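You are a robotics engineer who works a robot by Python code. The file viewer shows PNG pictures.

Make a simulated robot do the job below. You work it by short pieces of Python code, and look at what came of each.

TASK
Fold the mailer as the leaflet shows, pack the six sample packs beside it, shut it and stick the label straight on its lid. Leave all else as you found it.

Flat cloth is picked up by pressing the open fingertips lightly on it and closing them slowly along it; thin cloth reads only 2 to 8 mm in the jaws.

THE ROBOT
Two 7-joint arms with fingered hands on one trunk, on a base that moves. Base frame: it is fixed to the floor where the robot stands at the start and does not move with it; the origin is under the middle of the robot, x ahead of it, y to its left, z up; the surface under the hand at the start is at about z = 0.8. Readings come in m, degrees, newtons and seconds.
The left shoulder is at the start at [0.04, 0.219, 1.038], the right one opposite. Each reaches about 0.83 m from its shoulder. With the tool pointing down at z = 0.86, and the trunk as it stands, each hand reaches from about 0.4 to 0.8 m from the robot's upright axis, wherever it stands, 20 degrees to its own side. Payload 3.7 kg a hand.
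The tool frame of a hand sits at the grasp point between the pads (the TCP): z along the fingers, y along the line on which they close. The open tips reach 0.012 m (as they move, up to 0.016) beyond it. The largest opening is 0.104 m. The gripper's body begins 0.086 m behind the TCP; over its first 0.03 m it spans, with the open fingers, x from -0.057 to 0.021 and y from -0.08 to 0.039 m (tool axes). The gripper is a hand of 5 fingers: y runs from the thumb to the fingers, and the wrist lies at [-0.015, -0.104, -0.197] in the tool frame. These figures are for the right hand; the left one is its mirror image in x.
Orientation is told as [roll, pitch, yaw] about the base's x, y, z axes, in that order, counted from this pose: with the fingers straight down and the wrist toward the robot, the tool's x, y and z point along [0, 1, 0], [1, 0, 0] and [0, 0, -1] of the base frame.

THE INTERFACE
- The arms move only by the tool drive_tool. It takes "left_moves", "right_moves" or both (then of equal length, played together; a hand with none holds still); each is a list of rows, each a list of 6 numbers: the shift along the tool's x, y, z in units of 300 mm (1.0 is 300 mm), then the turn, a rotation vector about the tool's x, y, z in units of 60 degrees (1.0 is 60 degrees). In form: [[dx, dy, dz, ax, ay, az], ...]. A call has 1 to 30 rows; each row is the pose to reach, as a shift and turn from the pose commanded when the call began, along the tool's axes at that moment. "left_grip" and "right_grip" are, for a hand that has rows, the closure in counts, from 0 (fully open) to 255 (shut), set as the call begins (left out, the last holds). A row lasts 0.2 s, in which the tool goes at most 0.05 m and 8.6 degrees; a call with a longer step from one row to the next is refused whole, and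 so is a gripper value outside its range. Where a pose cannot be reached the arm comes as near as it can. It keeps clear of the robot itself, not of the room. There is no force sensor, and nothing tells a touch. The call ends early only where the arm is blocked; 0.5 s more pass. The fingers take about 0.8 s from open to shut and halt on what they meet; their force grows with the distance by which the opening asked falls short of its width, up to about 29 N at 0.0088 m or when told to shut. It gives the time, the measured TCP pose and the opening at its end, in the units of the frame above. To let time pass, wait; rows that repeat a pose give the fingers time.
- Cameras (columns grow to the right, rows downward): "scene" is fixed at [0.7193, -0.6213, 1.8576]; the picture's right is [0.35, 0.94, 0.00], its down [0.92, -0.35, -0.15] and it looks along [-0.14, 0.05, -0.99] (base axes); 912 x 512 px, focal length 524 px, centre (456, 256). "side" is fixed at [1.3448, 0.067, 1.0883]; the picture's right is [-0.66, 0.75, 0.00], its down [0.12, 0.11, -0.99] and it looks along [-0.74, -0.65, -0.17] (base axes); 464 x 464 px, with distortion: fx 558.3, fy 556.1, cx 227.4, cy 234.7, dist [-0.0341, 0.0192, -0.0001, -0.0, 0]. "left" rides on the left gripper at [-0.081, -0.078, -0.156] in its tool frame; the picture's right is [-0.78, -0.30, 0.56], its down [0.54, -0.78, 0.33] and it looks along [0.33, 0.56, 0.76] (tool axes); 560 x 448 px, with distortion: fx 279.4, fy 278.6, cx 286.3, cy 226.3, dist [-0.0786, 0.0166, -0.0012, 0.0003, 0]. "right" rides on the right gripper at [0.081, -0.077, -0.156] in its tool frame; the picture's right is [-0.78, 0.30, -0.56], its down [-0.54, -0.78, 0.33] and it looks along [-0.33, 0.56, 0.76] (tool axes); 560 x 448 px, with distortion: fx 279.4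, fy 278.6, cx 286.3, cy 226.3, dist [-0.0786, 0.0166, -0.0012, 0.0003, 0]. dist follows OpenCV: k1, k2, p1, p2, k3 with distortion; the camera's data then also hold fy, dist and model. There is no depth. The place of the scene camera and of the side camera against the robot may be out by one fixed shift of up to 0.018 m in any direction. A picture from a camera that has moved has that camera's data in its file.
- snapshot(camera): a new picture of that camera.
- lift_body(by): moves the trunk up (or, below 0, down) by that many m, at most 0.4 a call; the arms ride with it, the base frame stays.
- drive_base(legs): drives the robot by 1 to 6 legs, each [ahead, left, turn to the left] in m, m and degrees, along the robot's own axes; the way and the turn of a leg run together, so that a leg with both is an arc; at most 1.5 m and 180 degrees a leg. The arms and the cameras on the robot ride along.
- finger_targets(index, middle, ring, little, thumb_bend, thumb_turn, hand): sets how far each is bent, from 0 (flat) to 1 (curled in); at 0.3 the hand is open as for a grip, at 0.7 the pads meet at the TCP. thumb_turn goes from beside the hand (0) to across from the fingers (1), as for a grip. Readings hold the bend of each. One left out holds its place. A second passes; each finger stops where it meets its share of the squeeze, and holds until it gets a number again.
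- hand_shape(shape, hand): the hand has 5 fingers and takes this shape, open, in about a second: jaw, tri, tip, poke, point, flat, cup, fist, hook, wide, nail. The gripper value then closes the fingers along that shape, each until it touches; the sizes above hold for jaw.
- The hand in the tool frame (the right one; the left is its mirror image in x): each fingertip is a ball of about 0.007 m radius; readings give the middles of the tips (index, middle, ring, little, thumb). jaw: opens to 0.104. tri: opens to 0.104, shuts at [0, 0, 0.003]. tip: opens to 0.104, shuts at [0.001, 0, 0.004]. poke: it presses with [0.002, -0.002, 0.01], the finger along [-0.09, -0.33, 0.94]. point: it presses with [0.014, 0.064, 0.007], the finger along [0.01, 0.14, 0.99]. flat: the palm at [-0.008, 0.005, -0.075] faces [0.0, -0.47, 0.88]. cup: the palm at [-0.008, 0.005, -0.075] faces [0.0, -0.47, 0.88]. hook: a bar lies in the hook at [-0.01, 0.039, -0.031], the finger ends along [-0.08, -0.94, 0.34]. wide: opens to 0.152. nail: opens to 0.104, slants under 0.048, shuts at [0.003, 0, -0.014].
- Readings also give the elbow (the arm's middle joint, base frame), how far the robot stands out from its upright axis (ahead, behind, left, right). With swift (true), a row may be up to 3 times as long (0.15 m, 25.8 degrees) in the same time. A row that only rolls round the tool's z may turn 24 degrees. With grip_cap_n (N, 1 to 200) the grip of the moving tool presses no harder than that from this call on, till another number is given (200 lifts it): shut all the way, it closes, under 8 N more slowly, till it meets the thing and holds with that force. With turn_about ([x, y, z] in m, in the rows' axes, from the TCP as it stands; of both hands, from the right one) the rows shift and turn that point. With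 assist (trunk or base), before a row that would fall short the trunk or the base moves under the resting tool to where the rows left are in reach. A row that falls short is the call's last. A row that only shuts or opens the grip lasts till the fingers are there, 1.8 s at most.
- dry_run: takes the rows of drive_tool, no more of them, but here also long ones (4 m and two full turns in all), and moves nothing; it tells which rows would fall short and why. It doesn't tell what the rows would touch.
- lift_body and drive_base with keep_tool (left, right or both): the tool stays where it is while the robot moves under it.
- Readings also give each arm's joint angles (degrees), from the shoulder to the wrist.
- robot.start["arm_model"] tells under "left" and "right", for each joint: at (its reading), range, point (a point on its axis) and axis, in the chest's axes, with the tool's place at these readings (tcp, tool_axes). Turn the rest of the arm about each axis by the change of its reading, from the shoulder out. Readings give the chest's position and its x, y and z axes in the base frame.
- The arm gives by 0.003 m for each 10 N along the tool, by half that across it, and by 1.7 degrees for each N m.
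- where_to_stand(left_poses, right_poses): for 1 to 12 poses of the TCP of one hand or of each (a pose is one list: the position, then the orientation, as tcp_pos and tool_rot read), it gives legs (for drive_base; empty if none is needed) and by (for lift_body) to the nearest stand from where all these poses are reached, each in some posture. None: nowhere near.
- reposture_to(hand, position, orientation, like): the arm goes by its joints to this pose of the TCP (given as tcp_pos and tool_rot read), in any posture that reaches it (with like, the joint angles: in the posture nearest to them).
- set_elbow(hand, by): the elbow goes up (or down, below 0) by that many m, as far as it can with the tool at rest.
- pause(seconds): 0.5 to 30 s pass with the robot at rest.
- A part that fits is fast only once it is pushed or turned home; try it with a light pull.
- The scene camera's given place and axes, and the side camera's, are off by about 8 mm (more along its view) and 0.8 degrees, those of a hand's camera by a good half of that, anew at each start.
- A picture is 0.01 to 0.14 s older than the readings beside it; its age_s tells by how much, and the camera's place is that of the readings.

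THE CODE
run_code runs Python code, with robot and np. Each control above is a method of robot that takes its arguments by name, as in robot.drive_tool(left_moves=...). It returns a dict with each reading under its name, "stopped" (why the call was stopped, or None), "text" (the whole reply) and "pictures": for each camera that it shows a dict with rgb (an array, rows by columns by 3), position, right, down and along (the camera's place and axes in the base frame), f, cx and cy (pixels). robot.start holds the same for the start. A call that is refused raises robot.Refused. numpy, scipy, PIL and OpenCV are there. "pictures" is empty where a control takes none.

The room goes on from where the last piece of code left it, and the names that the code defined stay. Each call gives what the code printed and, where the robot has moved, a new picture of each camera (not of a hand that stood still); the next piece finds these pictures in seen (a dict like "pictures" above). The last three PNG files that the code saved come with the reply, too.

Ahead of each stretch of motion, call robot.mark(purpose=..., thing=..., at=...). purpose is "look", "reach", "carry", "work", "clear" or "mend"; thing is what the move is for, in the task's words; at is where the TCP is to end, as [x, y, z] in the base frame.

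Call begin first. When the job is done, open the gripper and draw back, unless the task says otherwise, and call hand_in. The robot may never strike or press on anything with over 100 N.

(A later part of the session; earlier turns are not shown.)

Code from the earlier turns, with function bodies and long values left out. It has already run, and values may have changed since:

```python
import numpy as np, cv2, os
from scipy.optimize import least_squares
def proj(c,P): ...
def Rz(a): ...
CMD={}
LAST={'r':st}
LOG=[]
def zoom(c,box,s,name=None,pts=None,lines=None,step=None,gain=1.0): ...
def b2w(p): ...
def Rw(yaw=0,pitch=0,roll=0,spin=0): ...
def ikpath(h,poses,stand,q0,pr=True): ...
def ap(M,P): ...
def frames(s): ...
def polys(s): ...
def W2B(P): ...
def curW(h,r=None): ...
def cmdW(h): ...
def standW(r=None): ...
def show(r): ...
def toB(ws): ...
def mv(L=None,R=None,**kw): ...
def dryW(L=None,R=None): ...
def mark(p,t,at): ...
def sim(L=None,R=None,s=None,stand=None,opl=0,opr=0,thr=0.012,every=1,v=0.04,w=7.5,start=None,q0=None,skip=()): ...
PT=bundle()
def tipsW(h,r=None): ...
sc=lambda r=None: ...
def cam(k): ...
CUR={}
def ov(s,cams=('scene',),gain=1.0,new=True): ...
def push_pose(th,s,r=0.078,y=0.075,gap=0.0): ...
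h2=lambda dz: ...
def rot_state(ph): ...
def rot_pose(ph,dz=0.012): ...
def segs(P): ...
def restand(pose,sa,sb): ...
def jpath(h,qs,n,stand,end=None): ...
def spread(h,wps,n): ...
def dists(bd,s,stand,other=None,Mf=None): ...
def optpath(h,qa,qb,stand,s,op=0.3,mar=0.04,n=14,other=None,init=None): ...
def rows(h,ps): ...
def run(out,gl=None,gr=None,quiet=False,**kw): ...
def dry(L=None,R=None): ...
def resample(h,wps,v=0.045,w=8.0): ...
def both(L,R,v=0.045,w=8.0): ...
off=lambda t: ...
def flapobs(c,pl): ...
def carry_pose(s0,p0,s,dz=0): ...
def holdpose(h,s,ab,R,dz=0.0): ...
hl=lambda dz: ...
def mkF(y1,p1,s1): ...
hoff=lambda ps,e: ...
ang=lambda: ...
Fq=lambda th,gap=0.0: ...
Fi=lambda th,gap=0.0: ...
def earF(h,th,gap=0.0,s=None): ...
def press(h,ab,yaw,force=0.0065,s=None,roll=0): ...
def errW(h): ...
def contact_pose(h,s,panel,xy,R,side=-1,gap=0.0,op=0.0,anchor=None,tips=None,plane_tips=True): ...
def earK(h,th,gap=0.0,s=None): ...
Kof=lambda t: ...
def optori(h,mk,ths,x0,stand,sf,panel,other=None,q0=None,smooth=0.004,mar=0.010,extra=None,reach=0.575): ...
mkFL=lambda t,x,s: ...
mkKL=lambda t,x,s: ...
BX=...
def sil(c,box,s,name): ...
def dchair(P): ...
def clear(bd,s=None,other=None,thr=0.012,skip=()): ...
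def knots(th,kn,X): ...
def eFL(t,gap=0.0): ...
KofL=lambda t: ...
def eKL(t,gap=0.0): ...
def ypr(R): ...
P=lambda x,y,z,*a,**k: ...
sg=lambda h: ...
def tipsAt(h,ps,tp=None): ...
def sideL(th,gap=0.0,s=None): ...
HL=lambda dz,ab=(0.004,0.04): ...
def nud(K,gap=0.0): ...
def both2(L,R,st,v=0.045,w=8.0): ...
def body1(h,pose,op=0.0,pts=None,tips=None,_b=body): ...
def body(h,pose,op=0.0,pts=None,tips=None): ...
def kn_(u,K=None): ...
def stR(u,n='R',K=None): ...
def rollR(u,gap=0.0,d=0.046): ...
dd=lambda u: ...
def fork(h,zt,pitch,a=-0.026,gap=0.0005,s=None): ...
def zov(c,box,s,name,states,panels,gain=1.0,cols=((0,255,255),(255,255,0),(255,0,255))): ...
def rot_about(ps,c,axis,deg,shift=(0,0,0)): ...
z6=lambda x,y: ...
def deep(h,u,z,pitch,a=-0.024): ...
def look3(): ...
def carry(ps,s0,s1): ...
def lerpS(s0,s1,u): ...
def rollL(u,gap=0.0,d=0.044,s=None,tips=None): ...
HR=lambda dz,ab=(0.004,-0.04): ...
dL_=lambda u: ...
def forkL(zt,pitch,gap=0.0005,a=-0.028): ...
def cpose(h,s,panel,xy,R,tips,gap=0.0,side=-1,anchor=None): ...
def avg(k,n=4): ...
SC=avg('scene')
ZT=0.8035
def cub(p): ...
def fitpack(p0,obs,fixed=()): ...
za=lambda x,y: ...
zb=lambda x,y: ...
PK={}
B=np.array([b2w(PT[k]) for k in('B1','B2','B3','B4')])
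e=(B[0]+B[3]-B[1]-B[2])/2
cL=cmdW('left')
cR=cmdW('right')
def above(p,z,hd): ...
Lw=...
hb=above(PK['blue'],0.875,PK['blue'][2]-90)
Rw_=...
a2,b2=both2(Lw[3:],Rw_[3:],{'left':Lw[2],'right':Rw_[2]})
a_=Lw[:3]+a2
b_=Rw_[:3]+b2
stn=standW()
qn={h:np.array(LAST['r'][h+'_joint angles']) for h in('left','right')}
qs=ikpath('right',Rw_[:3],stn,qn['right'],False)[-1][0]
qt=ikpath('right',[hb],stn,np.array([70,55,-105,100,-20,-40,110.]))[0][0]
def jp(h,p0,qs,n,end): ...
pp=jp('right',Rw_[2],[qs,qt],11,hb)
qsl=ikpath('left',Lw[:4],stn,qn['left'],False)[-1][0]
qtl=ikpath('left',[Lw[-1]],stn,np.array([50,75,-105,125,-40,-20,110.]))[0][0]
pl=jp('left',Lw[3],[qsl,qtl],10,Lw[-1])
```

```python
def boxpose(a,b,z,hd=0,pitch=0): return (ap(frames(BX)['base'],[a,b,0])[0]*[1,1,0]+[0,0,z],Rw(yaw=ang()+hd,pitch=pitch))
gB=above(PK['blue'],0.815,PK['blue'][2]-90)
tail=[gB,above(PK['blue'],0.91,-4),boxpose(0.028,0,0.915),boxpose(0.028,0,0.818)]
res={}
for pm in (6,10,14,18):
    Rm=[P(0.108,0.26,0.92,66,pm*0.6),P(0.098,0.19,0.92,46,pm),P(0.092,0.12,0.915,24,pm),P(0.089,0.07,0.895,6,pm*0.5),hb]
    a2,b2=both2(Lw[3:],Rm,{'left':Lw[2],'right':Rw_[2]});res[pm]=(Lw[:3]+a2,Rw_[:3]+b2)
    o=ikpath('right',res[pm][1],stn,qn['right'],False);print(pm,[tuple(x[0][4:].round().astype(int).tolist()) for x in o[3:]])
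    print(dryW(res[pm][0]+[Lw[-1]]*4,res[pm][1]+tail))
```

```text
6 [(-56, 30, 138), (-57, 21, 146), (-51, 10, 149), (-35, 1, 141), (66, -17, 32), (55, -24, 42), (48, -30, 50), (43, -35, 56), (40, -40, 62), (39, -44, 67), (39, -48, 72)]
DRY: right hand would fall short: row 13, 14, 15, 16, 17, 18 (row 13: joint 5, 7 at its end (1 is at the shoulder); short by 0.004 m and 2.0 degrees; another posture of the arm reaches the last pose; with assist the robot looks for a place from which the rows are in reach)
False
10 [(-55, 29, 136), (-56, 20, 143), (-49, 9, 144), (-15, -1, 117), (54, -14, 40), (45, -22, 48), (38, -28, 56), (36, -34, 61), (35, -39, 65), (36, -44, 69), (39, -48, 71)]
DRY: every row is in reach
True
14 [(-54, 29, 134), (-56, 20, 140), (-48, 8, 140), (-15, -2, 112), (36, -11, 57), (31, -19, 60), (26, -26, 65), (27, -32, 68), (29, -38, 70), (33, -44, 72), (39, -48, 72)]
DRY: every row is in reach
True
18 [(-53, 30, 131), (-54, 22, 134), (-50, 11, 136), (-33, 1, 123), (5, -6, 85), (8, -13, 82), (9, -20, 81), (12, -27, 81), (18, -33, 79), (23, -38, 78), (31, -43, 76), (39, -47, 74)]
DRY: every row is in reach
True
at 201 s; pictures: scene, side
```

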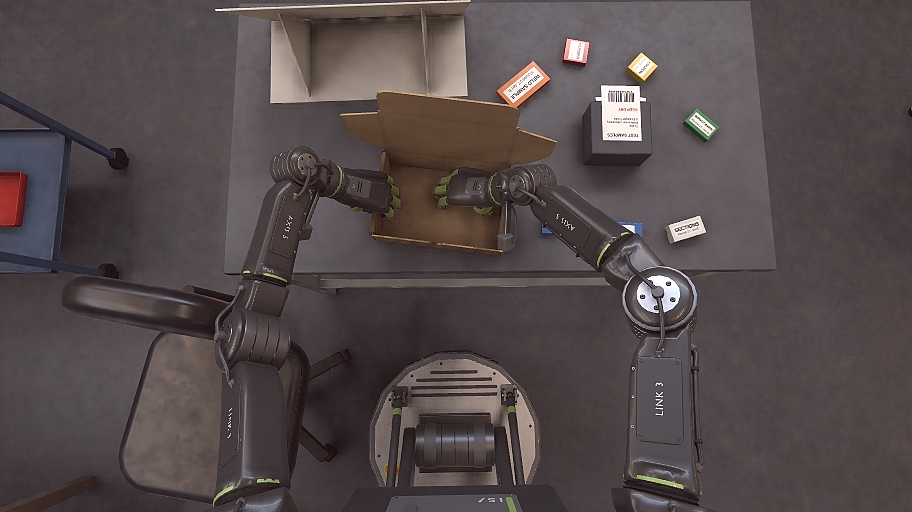

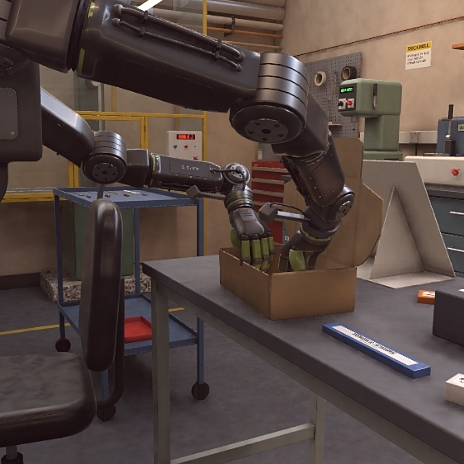

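```python
pm=16
Lw=Lw[:4]+[P(0.01,0.565,0.935,-72,10),P(-0.09,0.605,0.925,-55,15)]
Rm=[P(0.108,0.26,0.922,66,pm*0.6),P(0.098,0.19,0.922,46,pm),P(0.092,0.12,0.915,24,pm),P(0.089,0.07,0.895,6,pm*0.5),hb]
a2,b2=both2(Lw[3:],Rm,{'left':Lw[2],'right':Rw_[2]})
a_=[cmdW('left')]+Lw[:3]+a2;b_=[cmdW('right')]+Rw_[:3]+b2
sim(a_[3:],b_[3:],BX,opl=0.35,opr=0.73,v=0.05,w=8.5,thr=0.012,every=3,start={'left':a_[2],'right':b_[2]})
assert dryW(a_,b_)
mark('reach','blue sample pack',gB[0])
mv(a_,b_,v=0.05,w=8.5,gl=160,quiet=True)
r=robot.hand_shape(shape='tri',hand='right');show(r);print(r['right_fingertips'])
def drawpk(c,ps,box,s,name,gain=1.2):
    ls=[]
    for p in ps:
        C=cub(p);q=proj(c,W2B(C));ls+=[q[[0,1,2,3,0]],q[[4,5,6,7,4]]]
    zoom(c,box,s,name,lines=ls,gain=gain)
for k in('scene','right'): CUR[k]=cam(k)
drawpk(CUR['right'],PK.values(),(0,0,560,448),2.2,'a.png')
zov(CUR['scene'],(350,130,550,270),6,'b.png',[BX],['base','sL','iL','sR','iR','F','K'],1.6)
```

```text
0 l [0.123 0.484 0.903] [ 57  22 -43  54 -95  88 101]  | r [0.128 0.304 0.898] [  87   22 -115   67  -49   37  126] 
3 l [0.083 0.52  0.927] [ 47  36 -39  77 -89  82 115]  | r [0.104 0.232 0.922] [  95   41 -125   92  -50   11  138] 
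6 l [0.028 0.554 0.933] [ 33  50 -32  97 -86  71 127]  | r [0.095 0.16  0.919] [  94   54 -126  105   18  -13   74] 
9 l [-0.03   0.581  0.931] [ 13  65 -22 112 -83  54 134]  | r [0.091 0.095 0.905] [  84   62 -114  109   22  -33   75] 
12 l [-0.09   0.605  0.925] [-17  95 -19 124 -47  14 110]  | r [0.089 0.051 0.875] [  80   59 -108  102   39  -47   73] 
DRY: every row is in reach
t 206.1 stopped None stand [-0.43   0.339  0.2    1.234]
  l [-0.0882  0.6039  0.9232] err mm [ 1.8 -1.1 -1.8] deg 0.4 w 0.0392 q [-24  58  12 123 -88  52 136] elb [-0.44  0.83  1.08] bend [0.55, 0.55, 0.55, 0.55, 0.55, 1.0]
  r [0.0891 0.0518 0.8748] err mm [ 0.4  0.5 -0.2] deg 0.2 w 0.097 q [ 107   45 -148  102   35  -33  101] elb [-0.17 -0.09  1.29] bend [0.31, 0.3, 0.92, 0.93, 0.34, 0.98]
[[0.0091, 0.0578, 0.0037], [-0.0075, 0.0587, 0.0044], [-0.0247, -0.0077, -0.0502], [-0.0376, -0.01, -0.0562], [0.0003, -0.0595, 0.0018]]
at 206 s; pictures: scene, right, left, side, a.png, b.png
```

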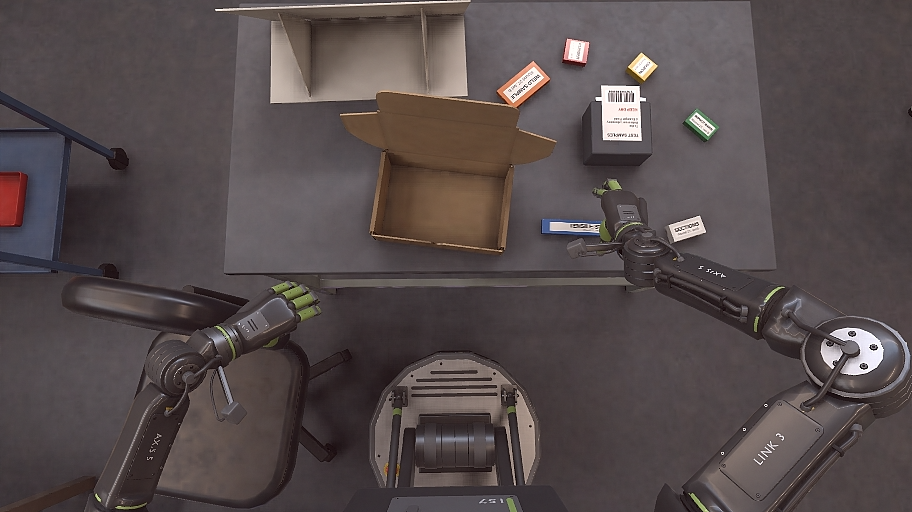

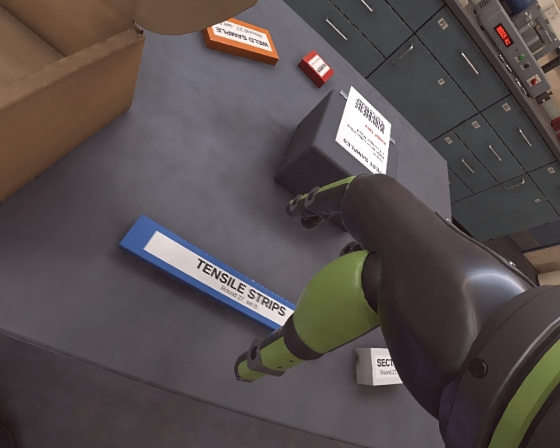

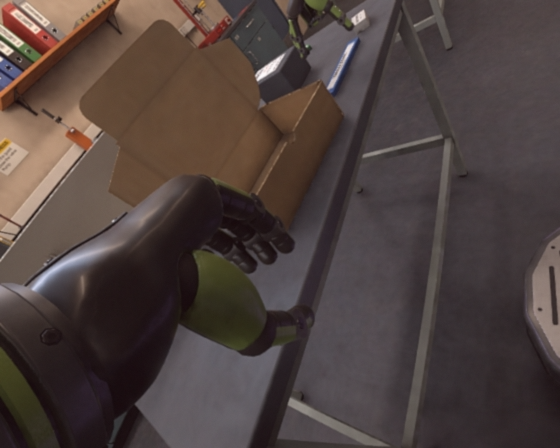

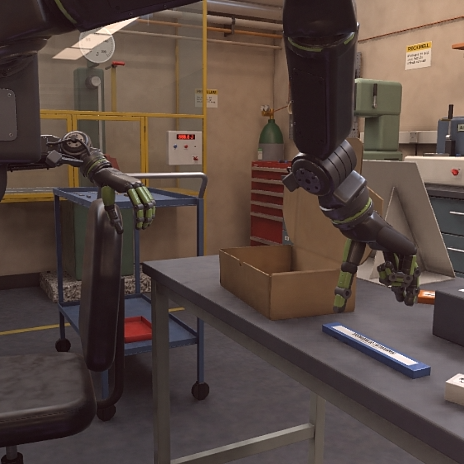

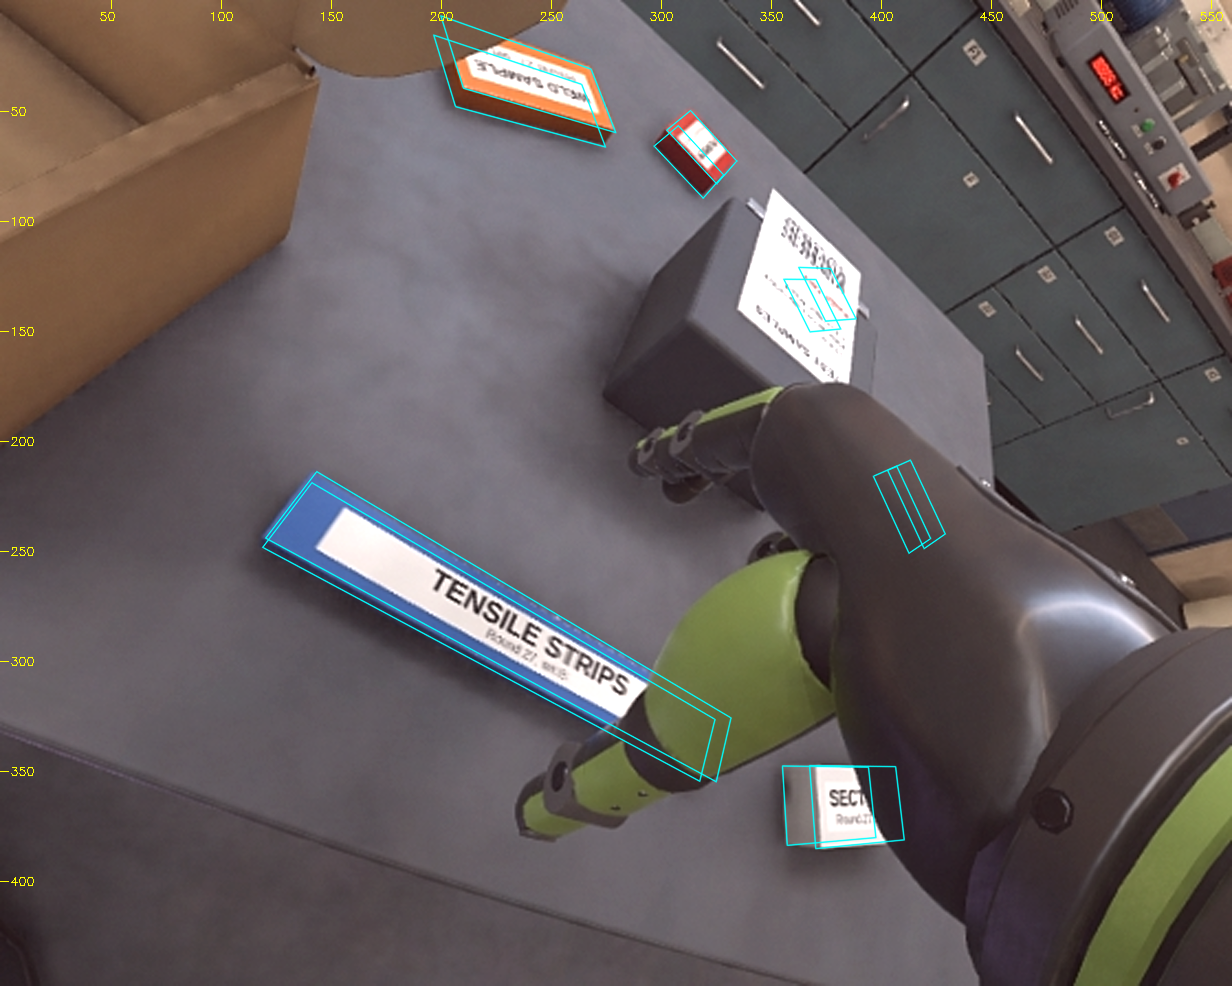

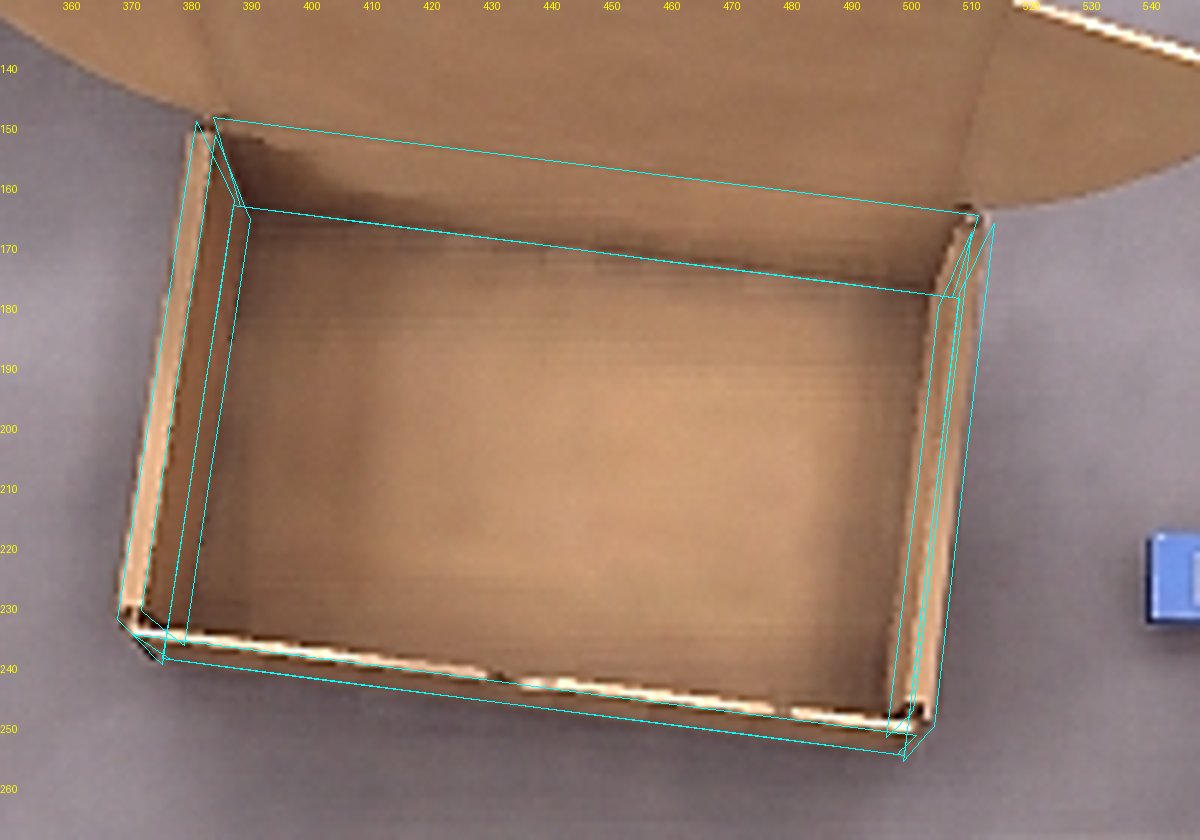

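```python
BX.update(X=BX['X']+0.0015,Y=BX['Y']+0.0007,yaw=BX['yaw']+0.3)
gfor=lambda w:int(round(255*(1-w/0.104)))
def grasp(name,hd,cap=20,dz=0.0113,clearw=0.018):
    p=PK[name];e=errW('right');g=hoff(above(p,ZT+dz,hd),e)
    mark('reach',name+' sample pack',g[0])
    mv(None,[(g[0]+[0,0,0.02],g[1]),g],v=[0.04,0.02],gr=gfor(p[4]+clearw),quiet=True);print('tips',tipsW('right')[[0,1,4]].round(4).tolist())
    mv(None,[g],gr=255,grip_cap_n=cap);print('tips',tipsW('right')[[0,1,4]].round(4).tolist())
    return g
g=grasp('blue',PK['blue'][2]-90)
CUR['right']=cam('right');drawpk(CUR['right'],[PK['blue']],(0,100,420,448),3,'a.png')
```

```text
tips [[0.1206, 0.0578, 0.8104], [0.1197, 0.0422, 0.8103], [0.0585, 0.0527, 0.8117]]
t 209.9 stopped None stand [-0.431  0.337  0.2    1.236]
  l [-0.0881  0.6042  0.9232] err mm [ 1.9 -0.8 -1.8] deg 0.4 w 0.0392 q [-24  58  12 123 -88  52 136] elb [-0.44  0.83  1.08] bend [0.55, 0.55, 0.55, 0.55, 0.55, 1.0]
  r [0.0888 0.0513 0.8141] err mm [ 0.6  0.5 -0.9] deg 0.3 w 0.0245 q [  89   48 -133   95   28  -35   97] elb [-0.17 -0.11  1.22] bend [0.61, 0.61, 0.98, 0.99, 0.59, 1.0]
tips [[0.1082, 0.0575, 0.8104], [0.1071, 0.0423, 0.8101], [0.0673, 0.0525, 0.8112]]
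at 210 s; pictures: scene, right, side, a.png
```

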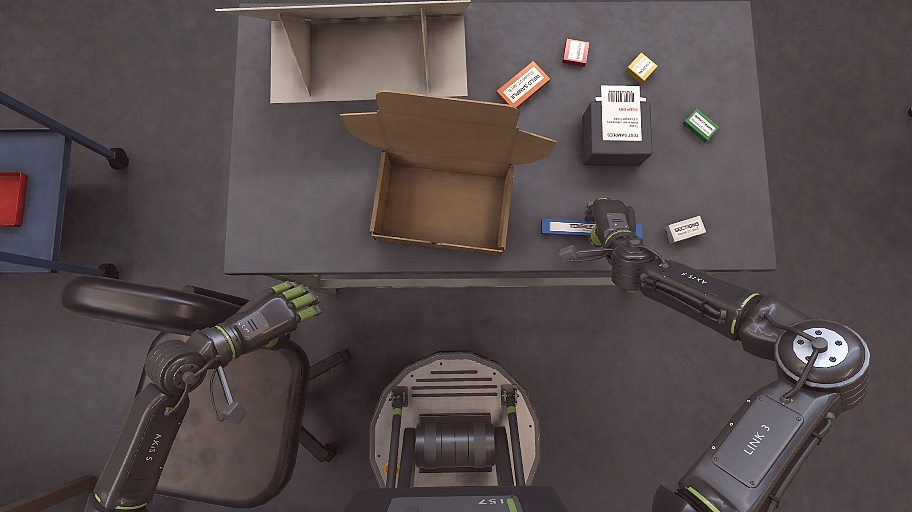

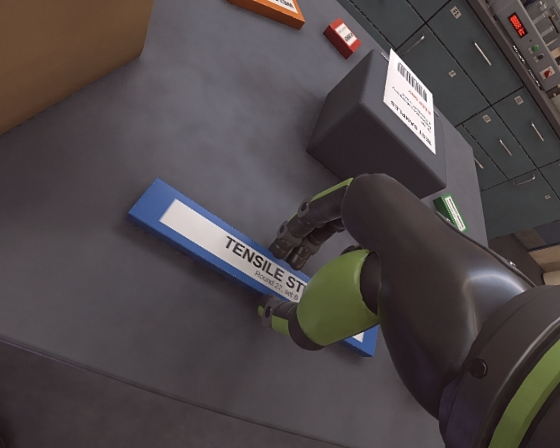

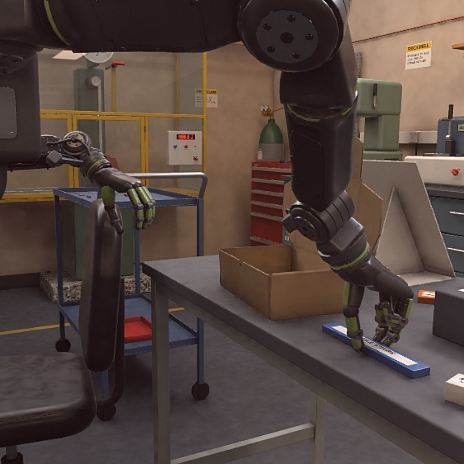

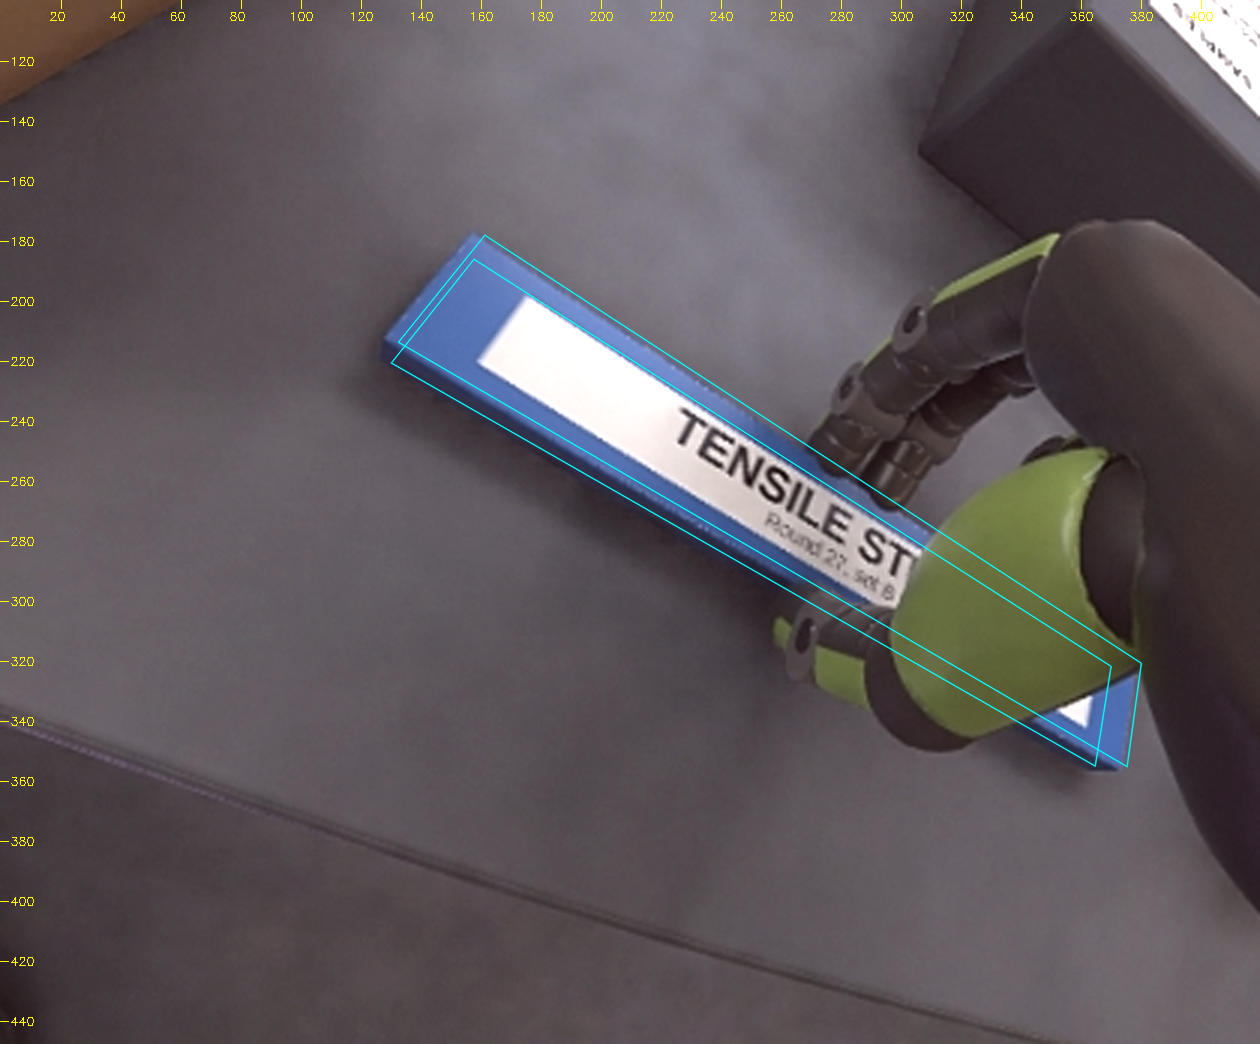

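```python
def inhand(p):
    "pack pose relative to the tool, from the measured TCP"
    pc,Rc=curW('right');return (cub(p)-pc)@Rc
def drawC(c,Cs,box,s,name,gain=1.2,st=None,panels=()):
    ls=[]
    for C in Cs:
        q=proj(c,W2B(C));ls+=[q[[0,1,2,3,0]],q[[4,5,6,7,4]]]
    if st is not None:
        Pn=polys(st)
        for k in panels:
            Q=np.vstack([Pn[k],Pn[k][:1]]);Q=np.vstack([np.linspace(a,b,5) for a,b in zip(Q[:-1],Q[1:])]);ls.append(proj(c,W2B(Q)))
    zoom(c,box,s,name,lines=ls,gain=gain)
IH=inhand(PK['blue']+[-0.001,0.0015,0,0,0,0]);print(IH.mean(0))
tb=boxpose(0.028,-0.001,0.897)
path=[(g[0]+[0,0,0.012],g[1]),(g[0]+[0,0.004,0.06],g[1]),(g[0]+[0.008,0.035,0.098],Rw(-4)),boxpose(0.0,-0.13,0.918),boxpose(0.022,-0.03,0.912),tb]
assert dryW(None,path+[boxpose(0.028,0,0.817)])
mark('carry','blue sample pack',boxpose(0.028,-0.001,0.817)[0])
mv(None,path,v=[0.012,0.03,0.035,0.035,0.035,0.025])
for k in('scene','right'): CUR[k]=cam(k)
pc,Rc=curW('right');drawC(CUR['right'],[IH@Rc.T+pc],(0,0,560,448),2.2,'a.png',st=BX,panels=['base','F','K','iL','iR'])
```

```text
[ 0.0014 -0.0013  0.005 ]
DRY: every row is in reach
t 214.0 stopped None stand [-0.43   0.34   0.2    1.235]
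  l [-0.089   0.6046  0.9216] err mm [ 1.  -0.4 -3.4] deg 0.4 w 0.0392 q [-24  58  12 123 -89  52 136] elb [-0.44  0.83  1.08] bend [0.55, 0.55, 0.55, 0.55, 0.55, 1.0]
  r [0.1635 0.3521 0.8953] err mm [ 0.4  2.7 -1.7] deg 0.4 w 0.0002 q [  86    5 -111   70   53  -62   90] elb [-0.08  0.11  1.2 ] bend [0.7, 0.73, 1.0, 1.0, 0.72, 1.0]
at 214 s; pictures: scene, right, side, a.png
```

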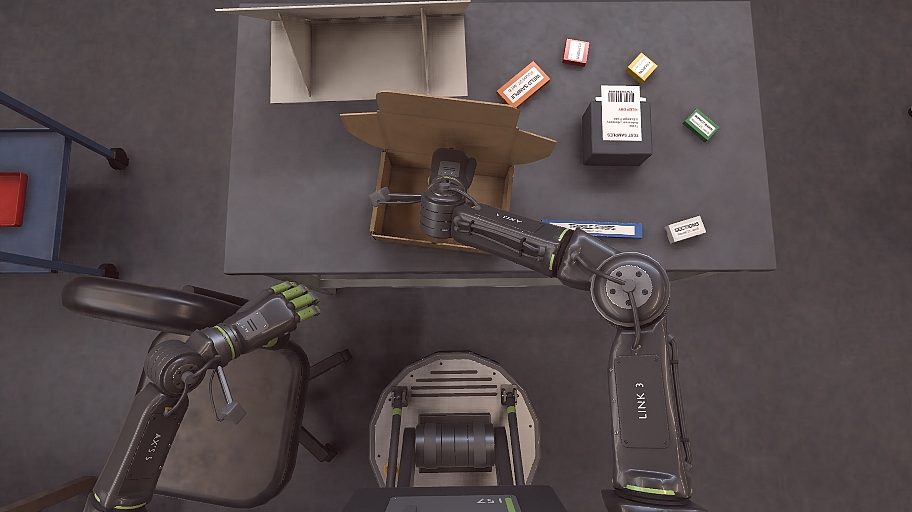

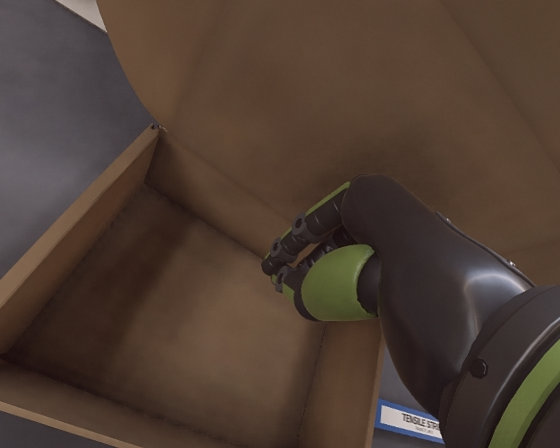

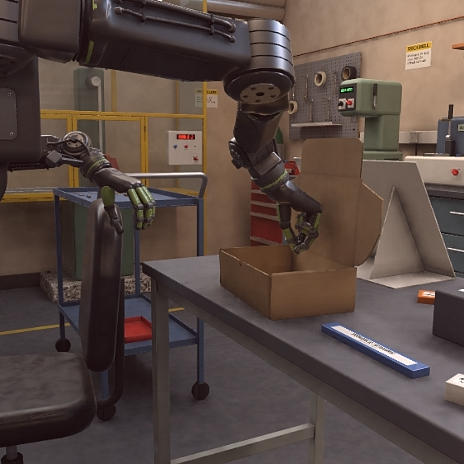

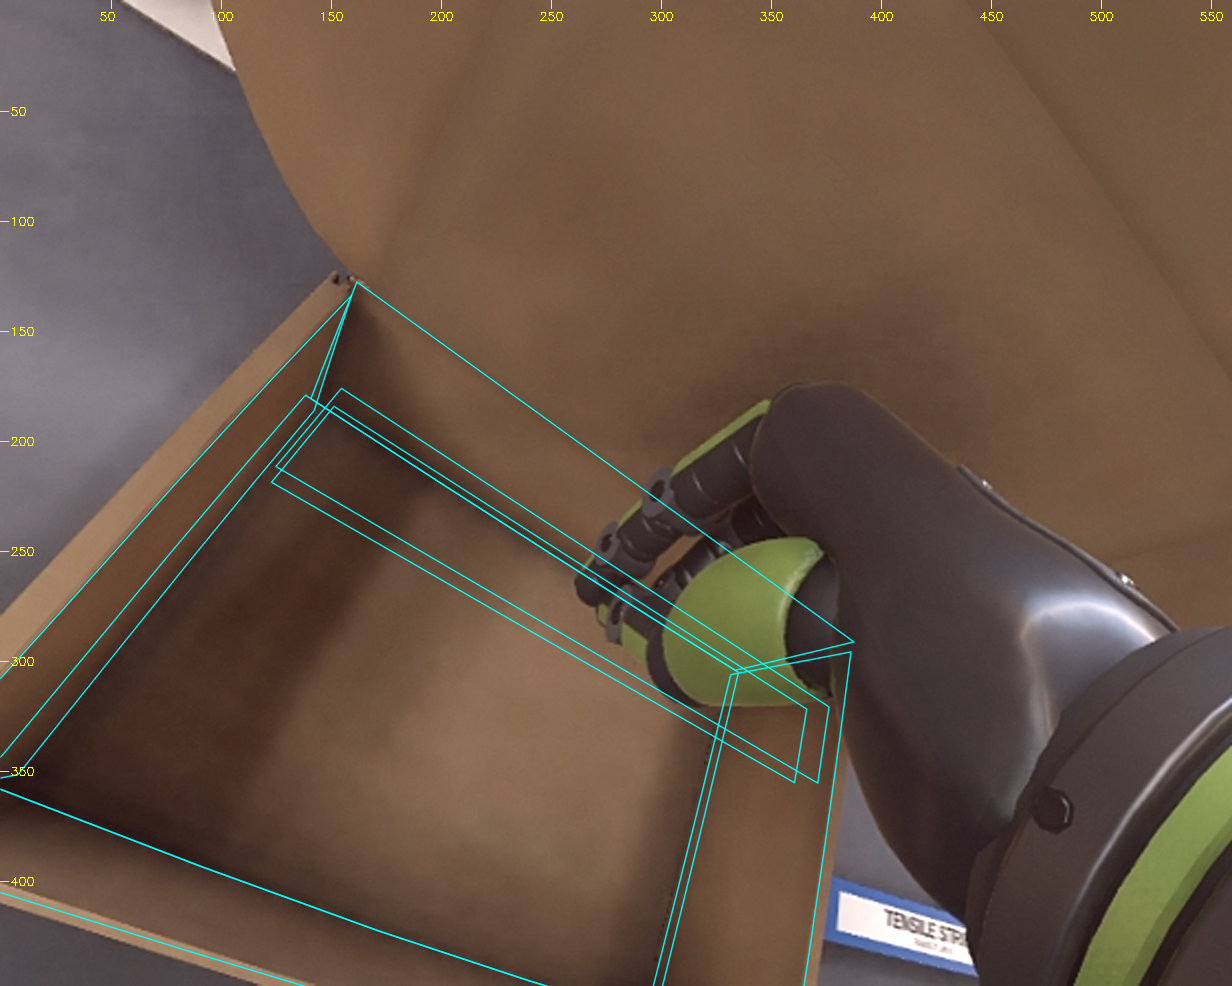

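```python
SC=avg('scene');SD=avg('side')
drawpk(SC,[PK['blue']],(525,205,660,255),9,'a.png')
drawpk(SD,[PK['blue']],(310,310,440,385),9,'b.png')
for r in LOG[-4:]: print(r['time_s'],r['right_width'],r['right_bend'],r['right_fingertips'])
print(LAST['r']['text'][-600:])
```

```text
206.1 0.097 [0.31, 0.3, 0.92, 0.93, 0.34, 0.98] [[0.0091, 0.0578, 0.0037], [-0.0075, 0.0587, 0.0044], [-0.0247, -0.0077, -0.0502], [-0.0376, -0.01, -0.0562], [0.0003, -0.0595, 0.0018]]
208.2 0.0473 [0.52, 0.52, 0.95, 0.96, 0.51, 1.0] [[0.008, 0.031, 0.004], [-0.0076, 0.031, 0.004], [-0.0252, -0.0072, -0.0546], [-0.0366, -0.0085, -0.0621], [-0.0005, -0.0307, 0.0028]]
209.9 0.0245 [0.61, 0.61, 0.98, 0.99, 0.59, 1.0] [[0.0073, 0.019, 0.0037], [-0.008, 0.0187, 0.004], [-0.0246, -0.0066, -0.0592], [-0.0363, -0.0063, -0.0651], [0.0001, -0.0216, 0.0029]]
214.0 0.0002 [0.7, 0.73, 1.0, 1.0, 0.72, 1.0] [[0.0081, 0.0056, 0.0045], [-0.0125, -0.0029, 0.0004], [-0.0248, -0.0041, -0.0656], [-0.0372, -0.0045, -0.0707], [0.0005, 0.0028, -0.0003]]
.72, 1.0]
right_fingertips: [[0.0081, 0.0056, 0.0045], [-0.0125, -0.0029, 0.0004], [-0.0248, -0.0041, -0.0656], [-0.0372, -0.0045, -0.0707], [0.0005, 0.0028, -0.0003]]
right_joint angles: [85.5, 4.9, -111.4, 69.6, 53.2, -62.4, 90.3]
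right_elbow: [0.7554, -0.4038, 1.2045]
right joints allow a turn about the tool's z of: [50.0, -50.0]
trunk travel left (down, up): [-0.474, -0.003]
robot x, y, heading: [1.0067, -0.7408, 159.6]
stands out: [0.64, 0.287, 0.569, 0.3]
chest position: [1.0048, -0.7412, 1.235]
chest axes: [[-0.9362, 0.3515, -0.0021], [-0.3515, -0.9362, -0.0019], [-0.0026, -0.001, 1.0]]
at 214 s; pictures: a.png, b.png
```

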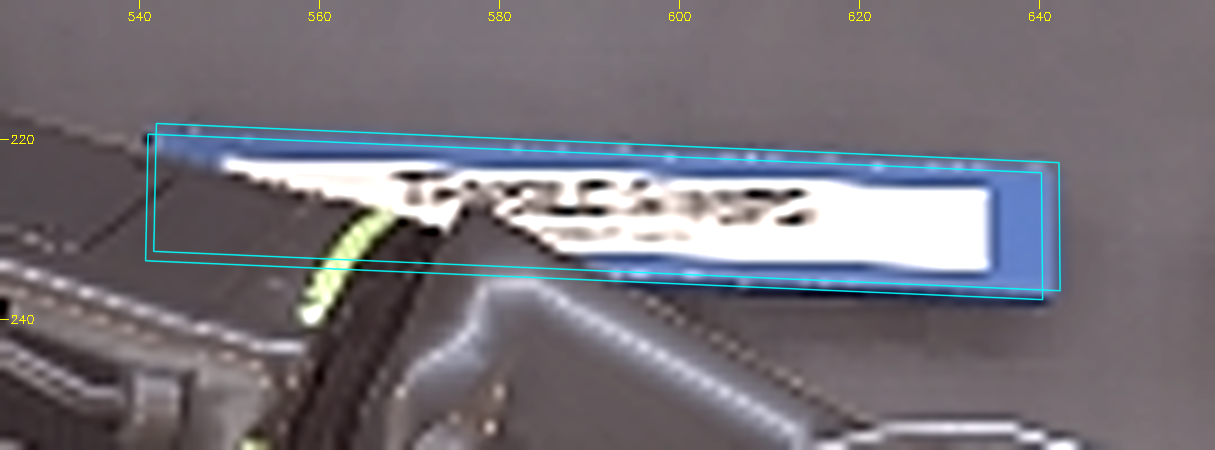

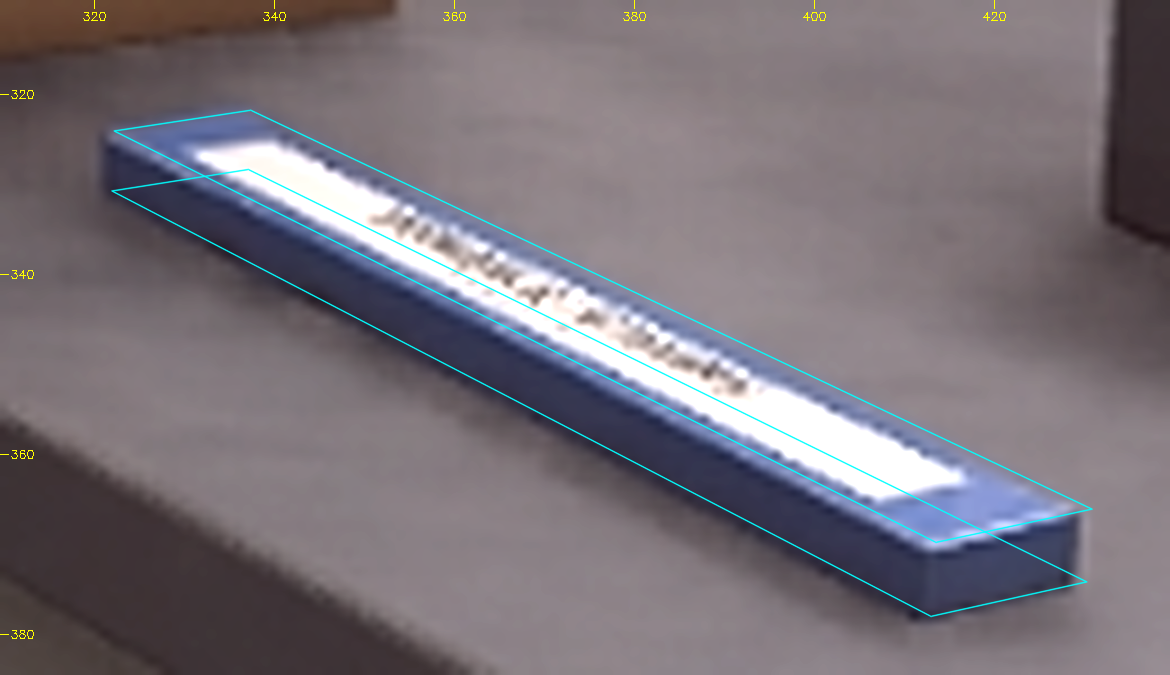

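```python
PK['blue'][[0,1,4]]=[0.0878,0.0518,0.0285]
PK['white']=np.array([0.0825,-0.1386,106.6,0.069,0.0366,0.019])
hw=PK['white'][2]-90
e=np.array([0.0006,0.0005,-0.0008])
g=hoff(above(PK['white'],ZT+0.012,hw),e)
path=[boxpose(0.005,-0.06,0.915),P(0.11,0.12,0.915,2),P(0.088,-0.08,0.89,13),(g[0]+[0,0,0.04],g[1]),(g[0]+[0,0,0.015],g[1]),g]
assert dryW(None,path)
mark('reach','white sample pack',g[0])
mv(None,path,v=[0.04,0.05,0.05,0.04,0.025,0.015],gr=gfor(0.058),quiet=True);print(tipsW('right')[[0,1,4]].round(4).tolist())
mv(None,[g],gr=255,grip_cap_n=200);print(tipsW('right')[[0,1,4]].round(4).tolist())
mark('carry','white sample pack',boxpose(-0.027,-0.052,0.818)[0])
mv(None,[(g[0]+[0,0,0.016],g[1])],v=0.006);print(tipsW('right')[[0,1,4]].round(4).tolist())
CUR['right']=cam('right');CUR['side']=cam('side')
drawpk(CUR['right'],[PK['white']],(180,180,400,360),5,'a.png',gain=1.3)
```

```text
DRY: every row is in reach
[[0.1163, -0.1182, 0.8117], [0.1209, -0.1356, 0.8114], [0.0481, -0.1482, 0.8116]]
t 220.1 stopped None stand [-0.432  0.338  0.2    1.236]
  l [-0.089   0.6031  0.9224] err mm [ 1.  -1.9 -2.6] deg 0.4 w 0.0392 q [-24  58  12 123 -88  52 136] elb [-0.44  0.83  1.08] bend [0.55, 0.55, 0.55, 0.55, 0.55, 1.0]
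  r [ 0.0838 -0.1374  0.8156] err mm [ 1.9  1.7 -0.7] deg 0.1 w 0.0264 q [  69   66 -105   66  123  -22  -39] elb [-0.25 -0.16  1.18] bend [0.59, 0.6, 0.98, 0.99, 0.56, 1.0]
[[0.1008, -0.1244, 0.8117], [0.1066, -0.1417, 0.8114], [0.0601, -0.1439, 0.8124]]
t 221.1 stopped None stand [-0.432  0.338  0.2    1.236]
  l [-0.0891  0.6031  0.9224] err mm [ 0.9 -1.9 -2.6] deg 0.4 w 0.0392 q [-24  58  12 123 -88  52 136] elb [-0.44  0.83  1.08] bend [0.55, 0.55, 0.55, 0.55, 0.55, 1.0]
  r [ 0.0831 -0.1378  0.8324] err mm [1.2 1.3 0.1] deg 0.1 w 0.0259 q [  72   67 -106   69  120  -23  -35] elb [-0.26 -0.16  1.19] bend [0.6, 0.6, 1.0, 1.0, 0.56, 1.0]
[[0.0999, -0.1242, 0.8279], [0.1049, -0.1391, 0.8277], [0.0594, -0.1444, 0.8292]]
at 221 s; pictures: scene, right, side, a.png
```

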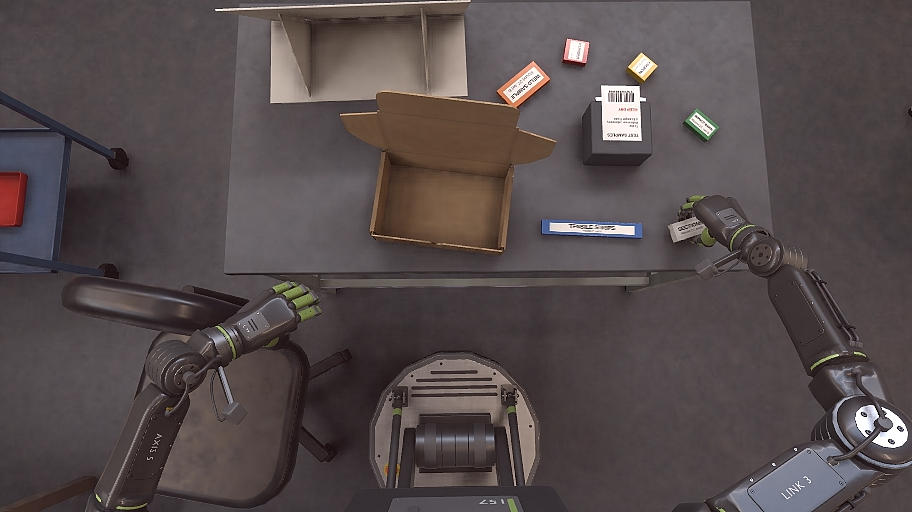

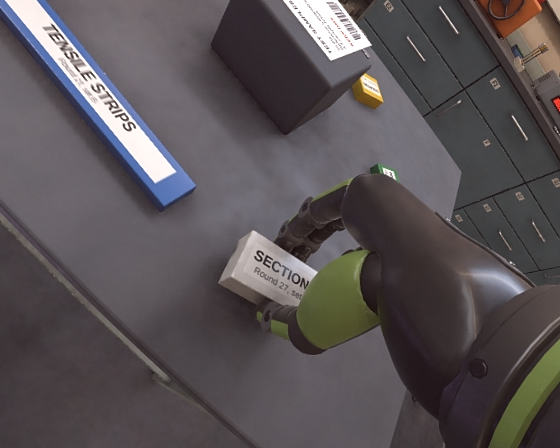

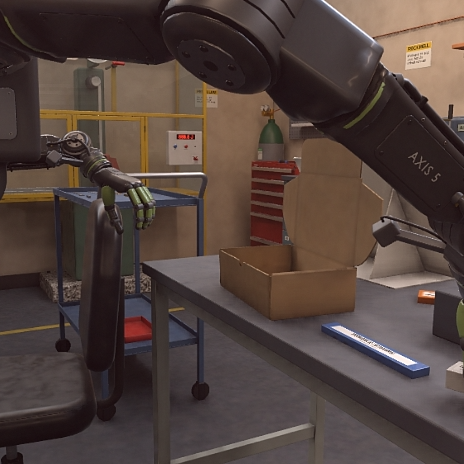

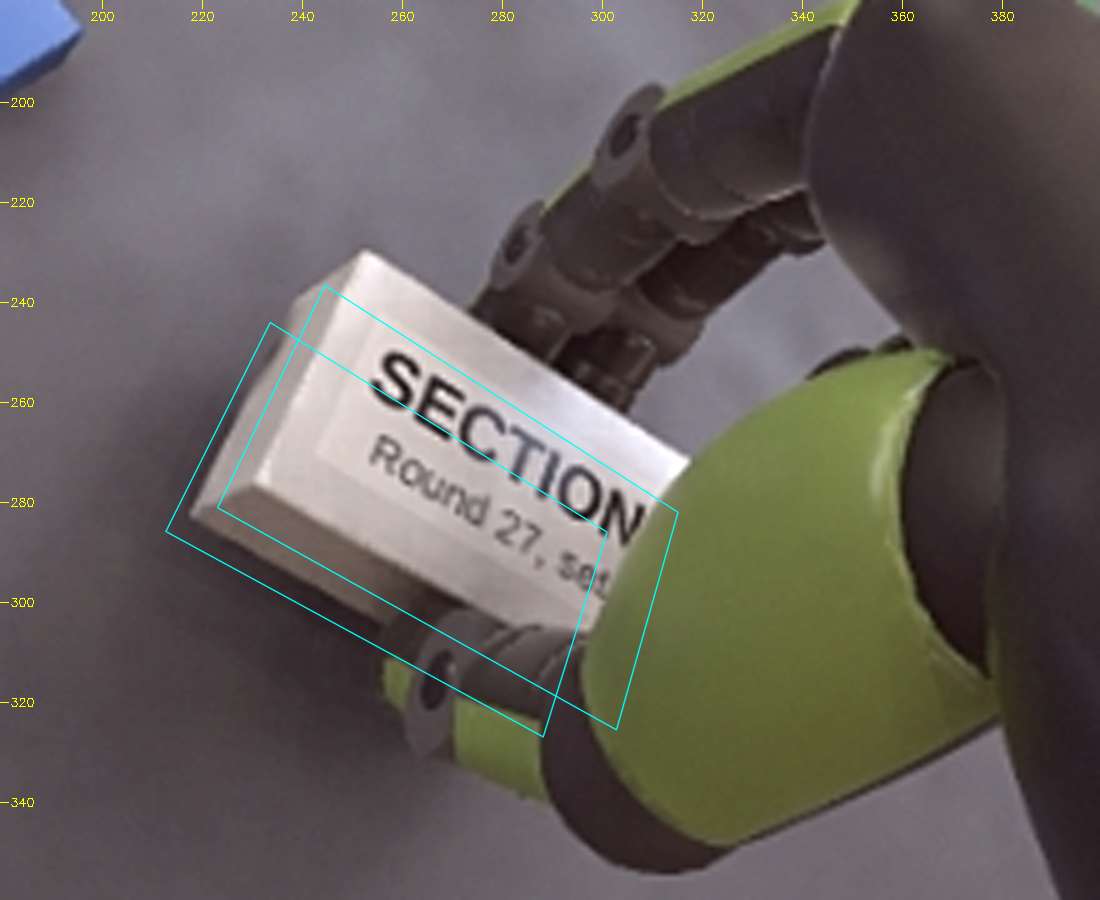

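```python
import inspect
print(curW('right')[0],ypr(curW('right')[1]),LAST['r'].keys())
print(BX)
from PIL import Image
for k,n in (('scene','a'),('right','b'),('side','c')):
    Image.fromarray(robot.snapshot(camera=k)['pictures'][k]['rgb'] if 'pictures' in robot.snapshot(camera=k) else robot.snapshot(camera=k)['rgb']).save(n+'.png')
```

```text
[ 0.0831 -0.1378  0.8324] [17. -0.  0.] dict_keys(['stopped', 'text', 'time_s', 'left_tcp_pos', 'left_tool_rot', 'left_width', 'left_shape', 'left_bend', 'left_fingertips', 'left_joint angles', 'left_elbow', 'right_tcp_pos', 'right_tool_rot', 'right_width', 'right_shape', 'right_bend', 'right_fingertips', 'right_joint angles', 'right_elbow', "right joints allow a turn about the tool's z of", 'trunk travel left (down, up)', 'robot x, y, heading', 'stands out', 'chest position', 'chest axes', 'pictures'])
{'X': np.float64(0.13554957250782113), 'Y': np.float64(0.354251945484123), 'yaw': np.float64(351.9333963699751), 'z': 0.805, 'F': np.float64(85.77497381222497), 'K': np.float64(87.00910420173311), 'lid': np.float64(-0.019111235075655576), 'tuck': 0, 'dL': 0, 'dR': 0, 'eFL': 90, 'eFR': 90, 'eKL': 90, 'eKR': 90, 'sL': 88, 'sR': 88, 'rL': 92, 'rR': 92, 'iL': 88, 'iR': 88}
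at 221 s; pictures: a.png, b.png, c.png
```

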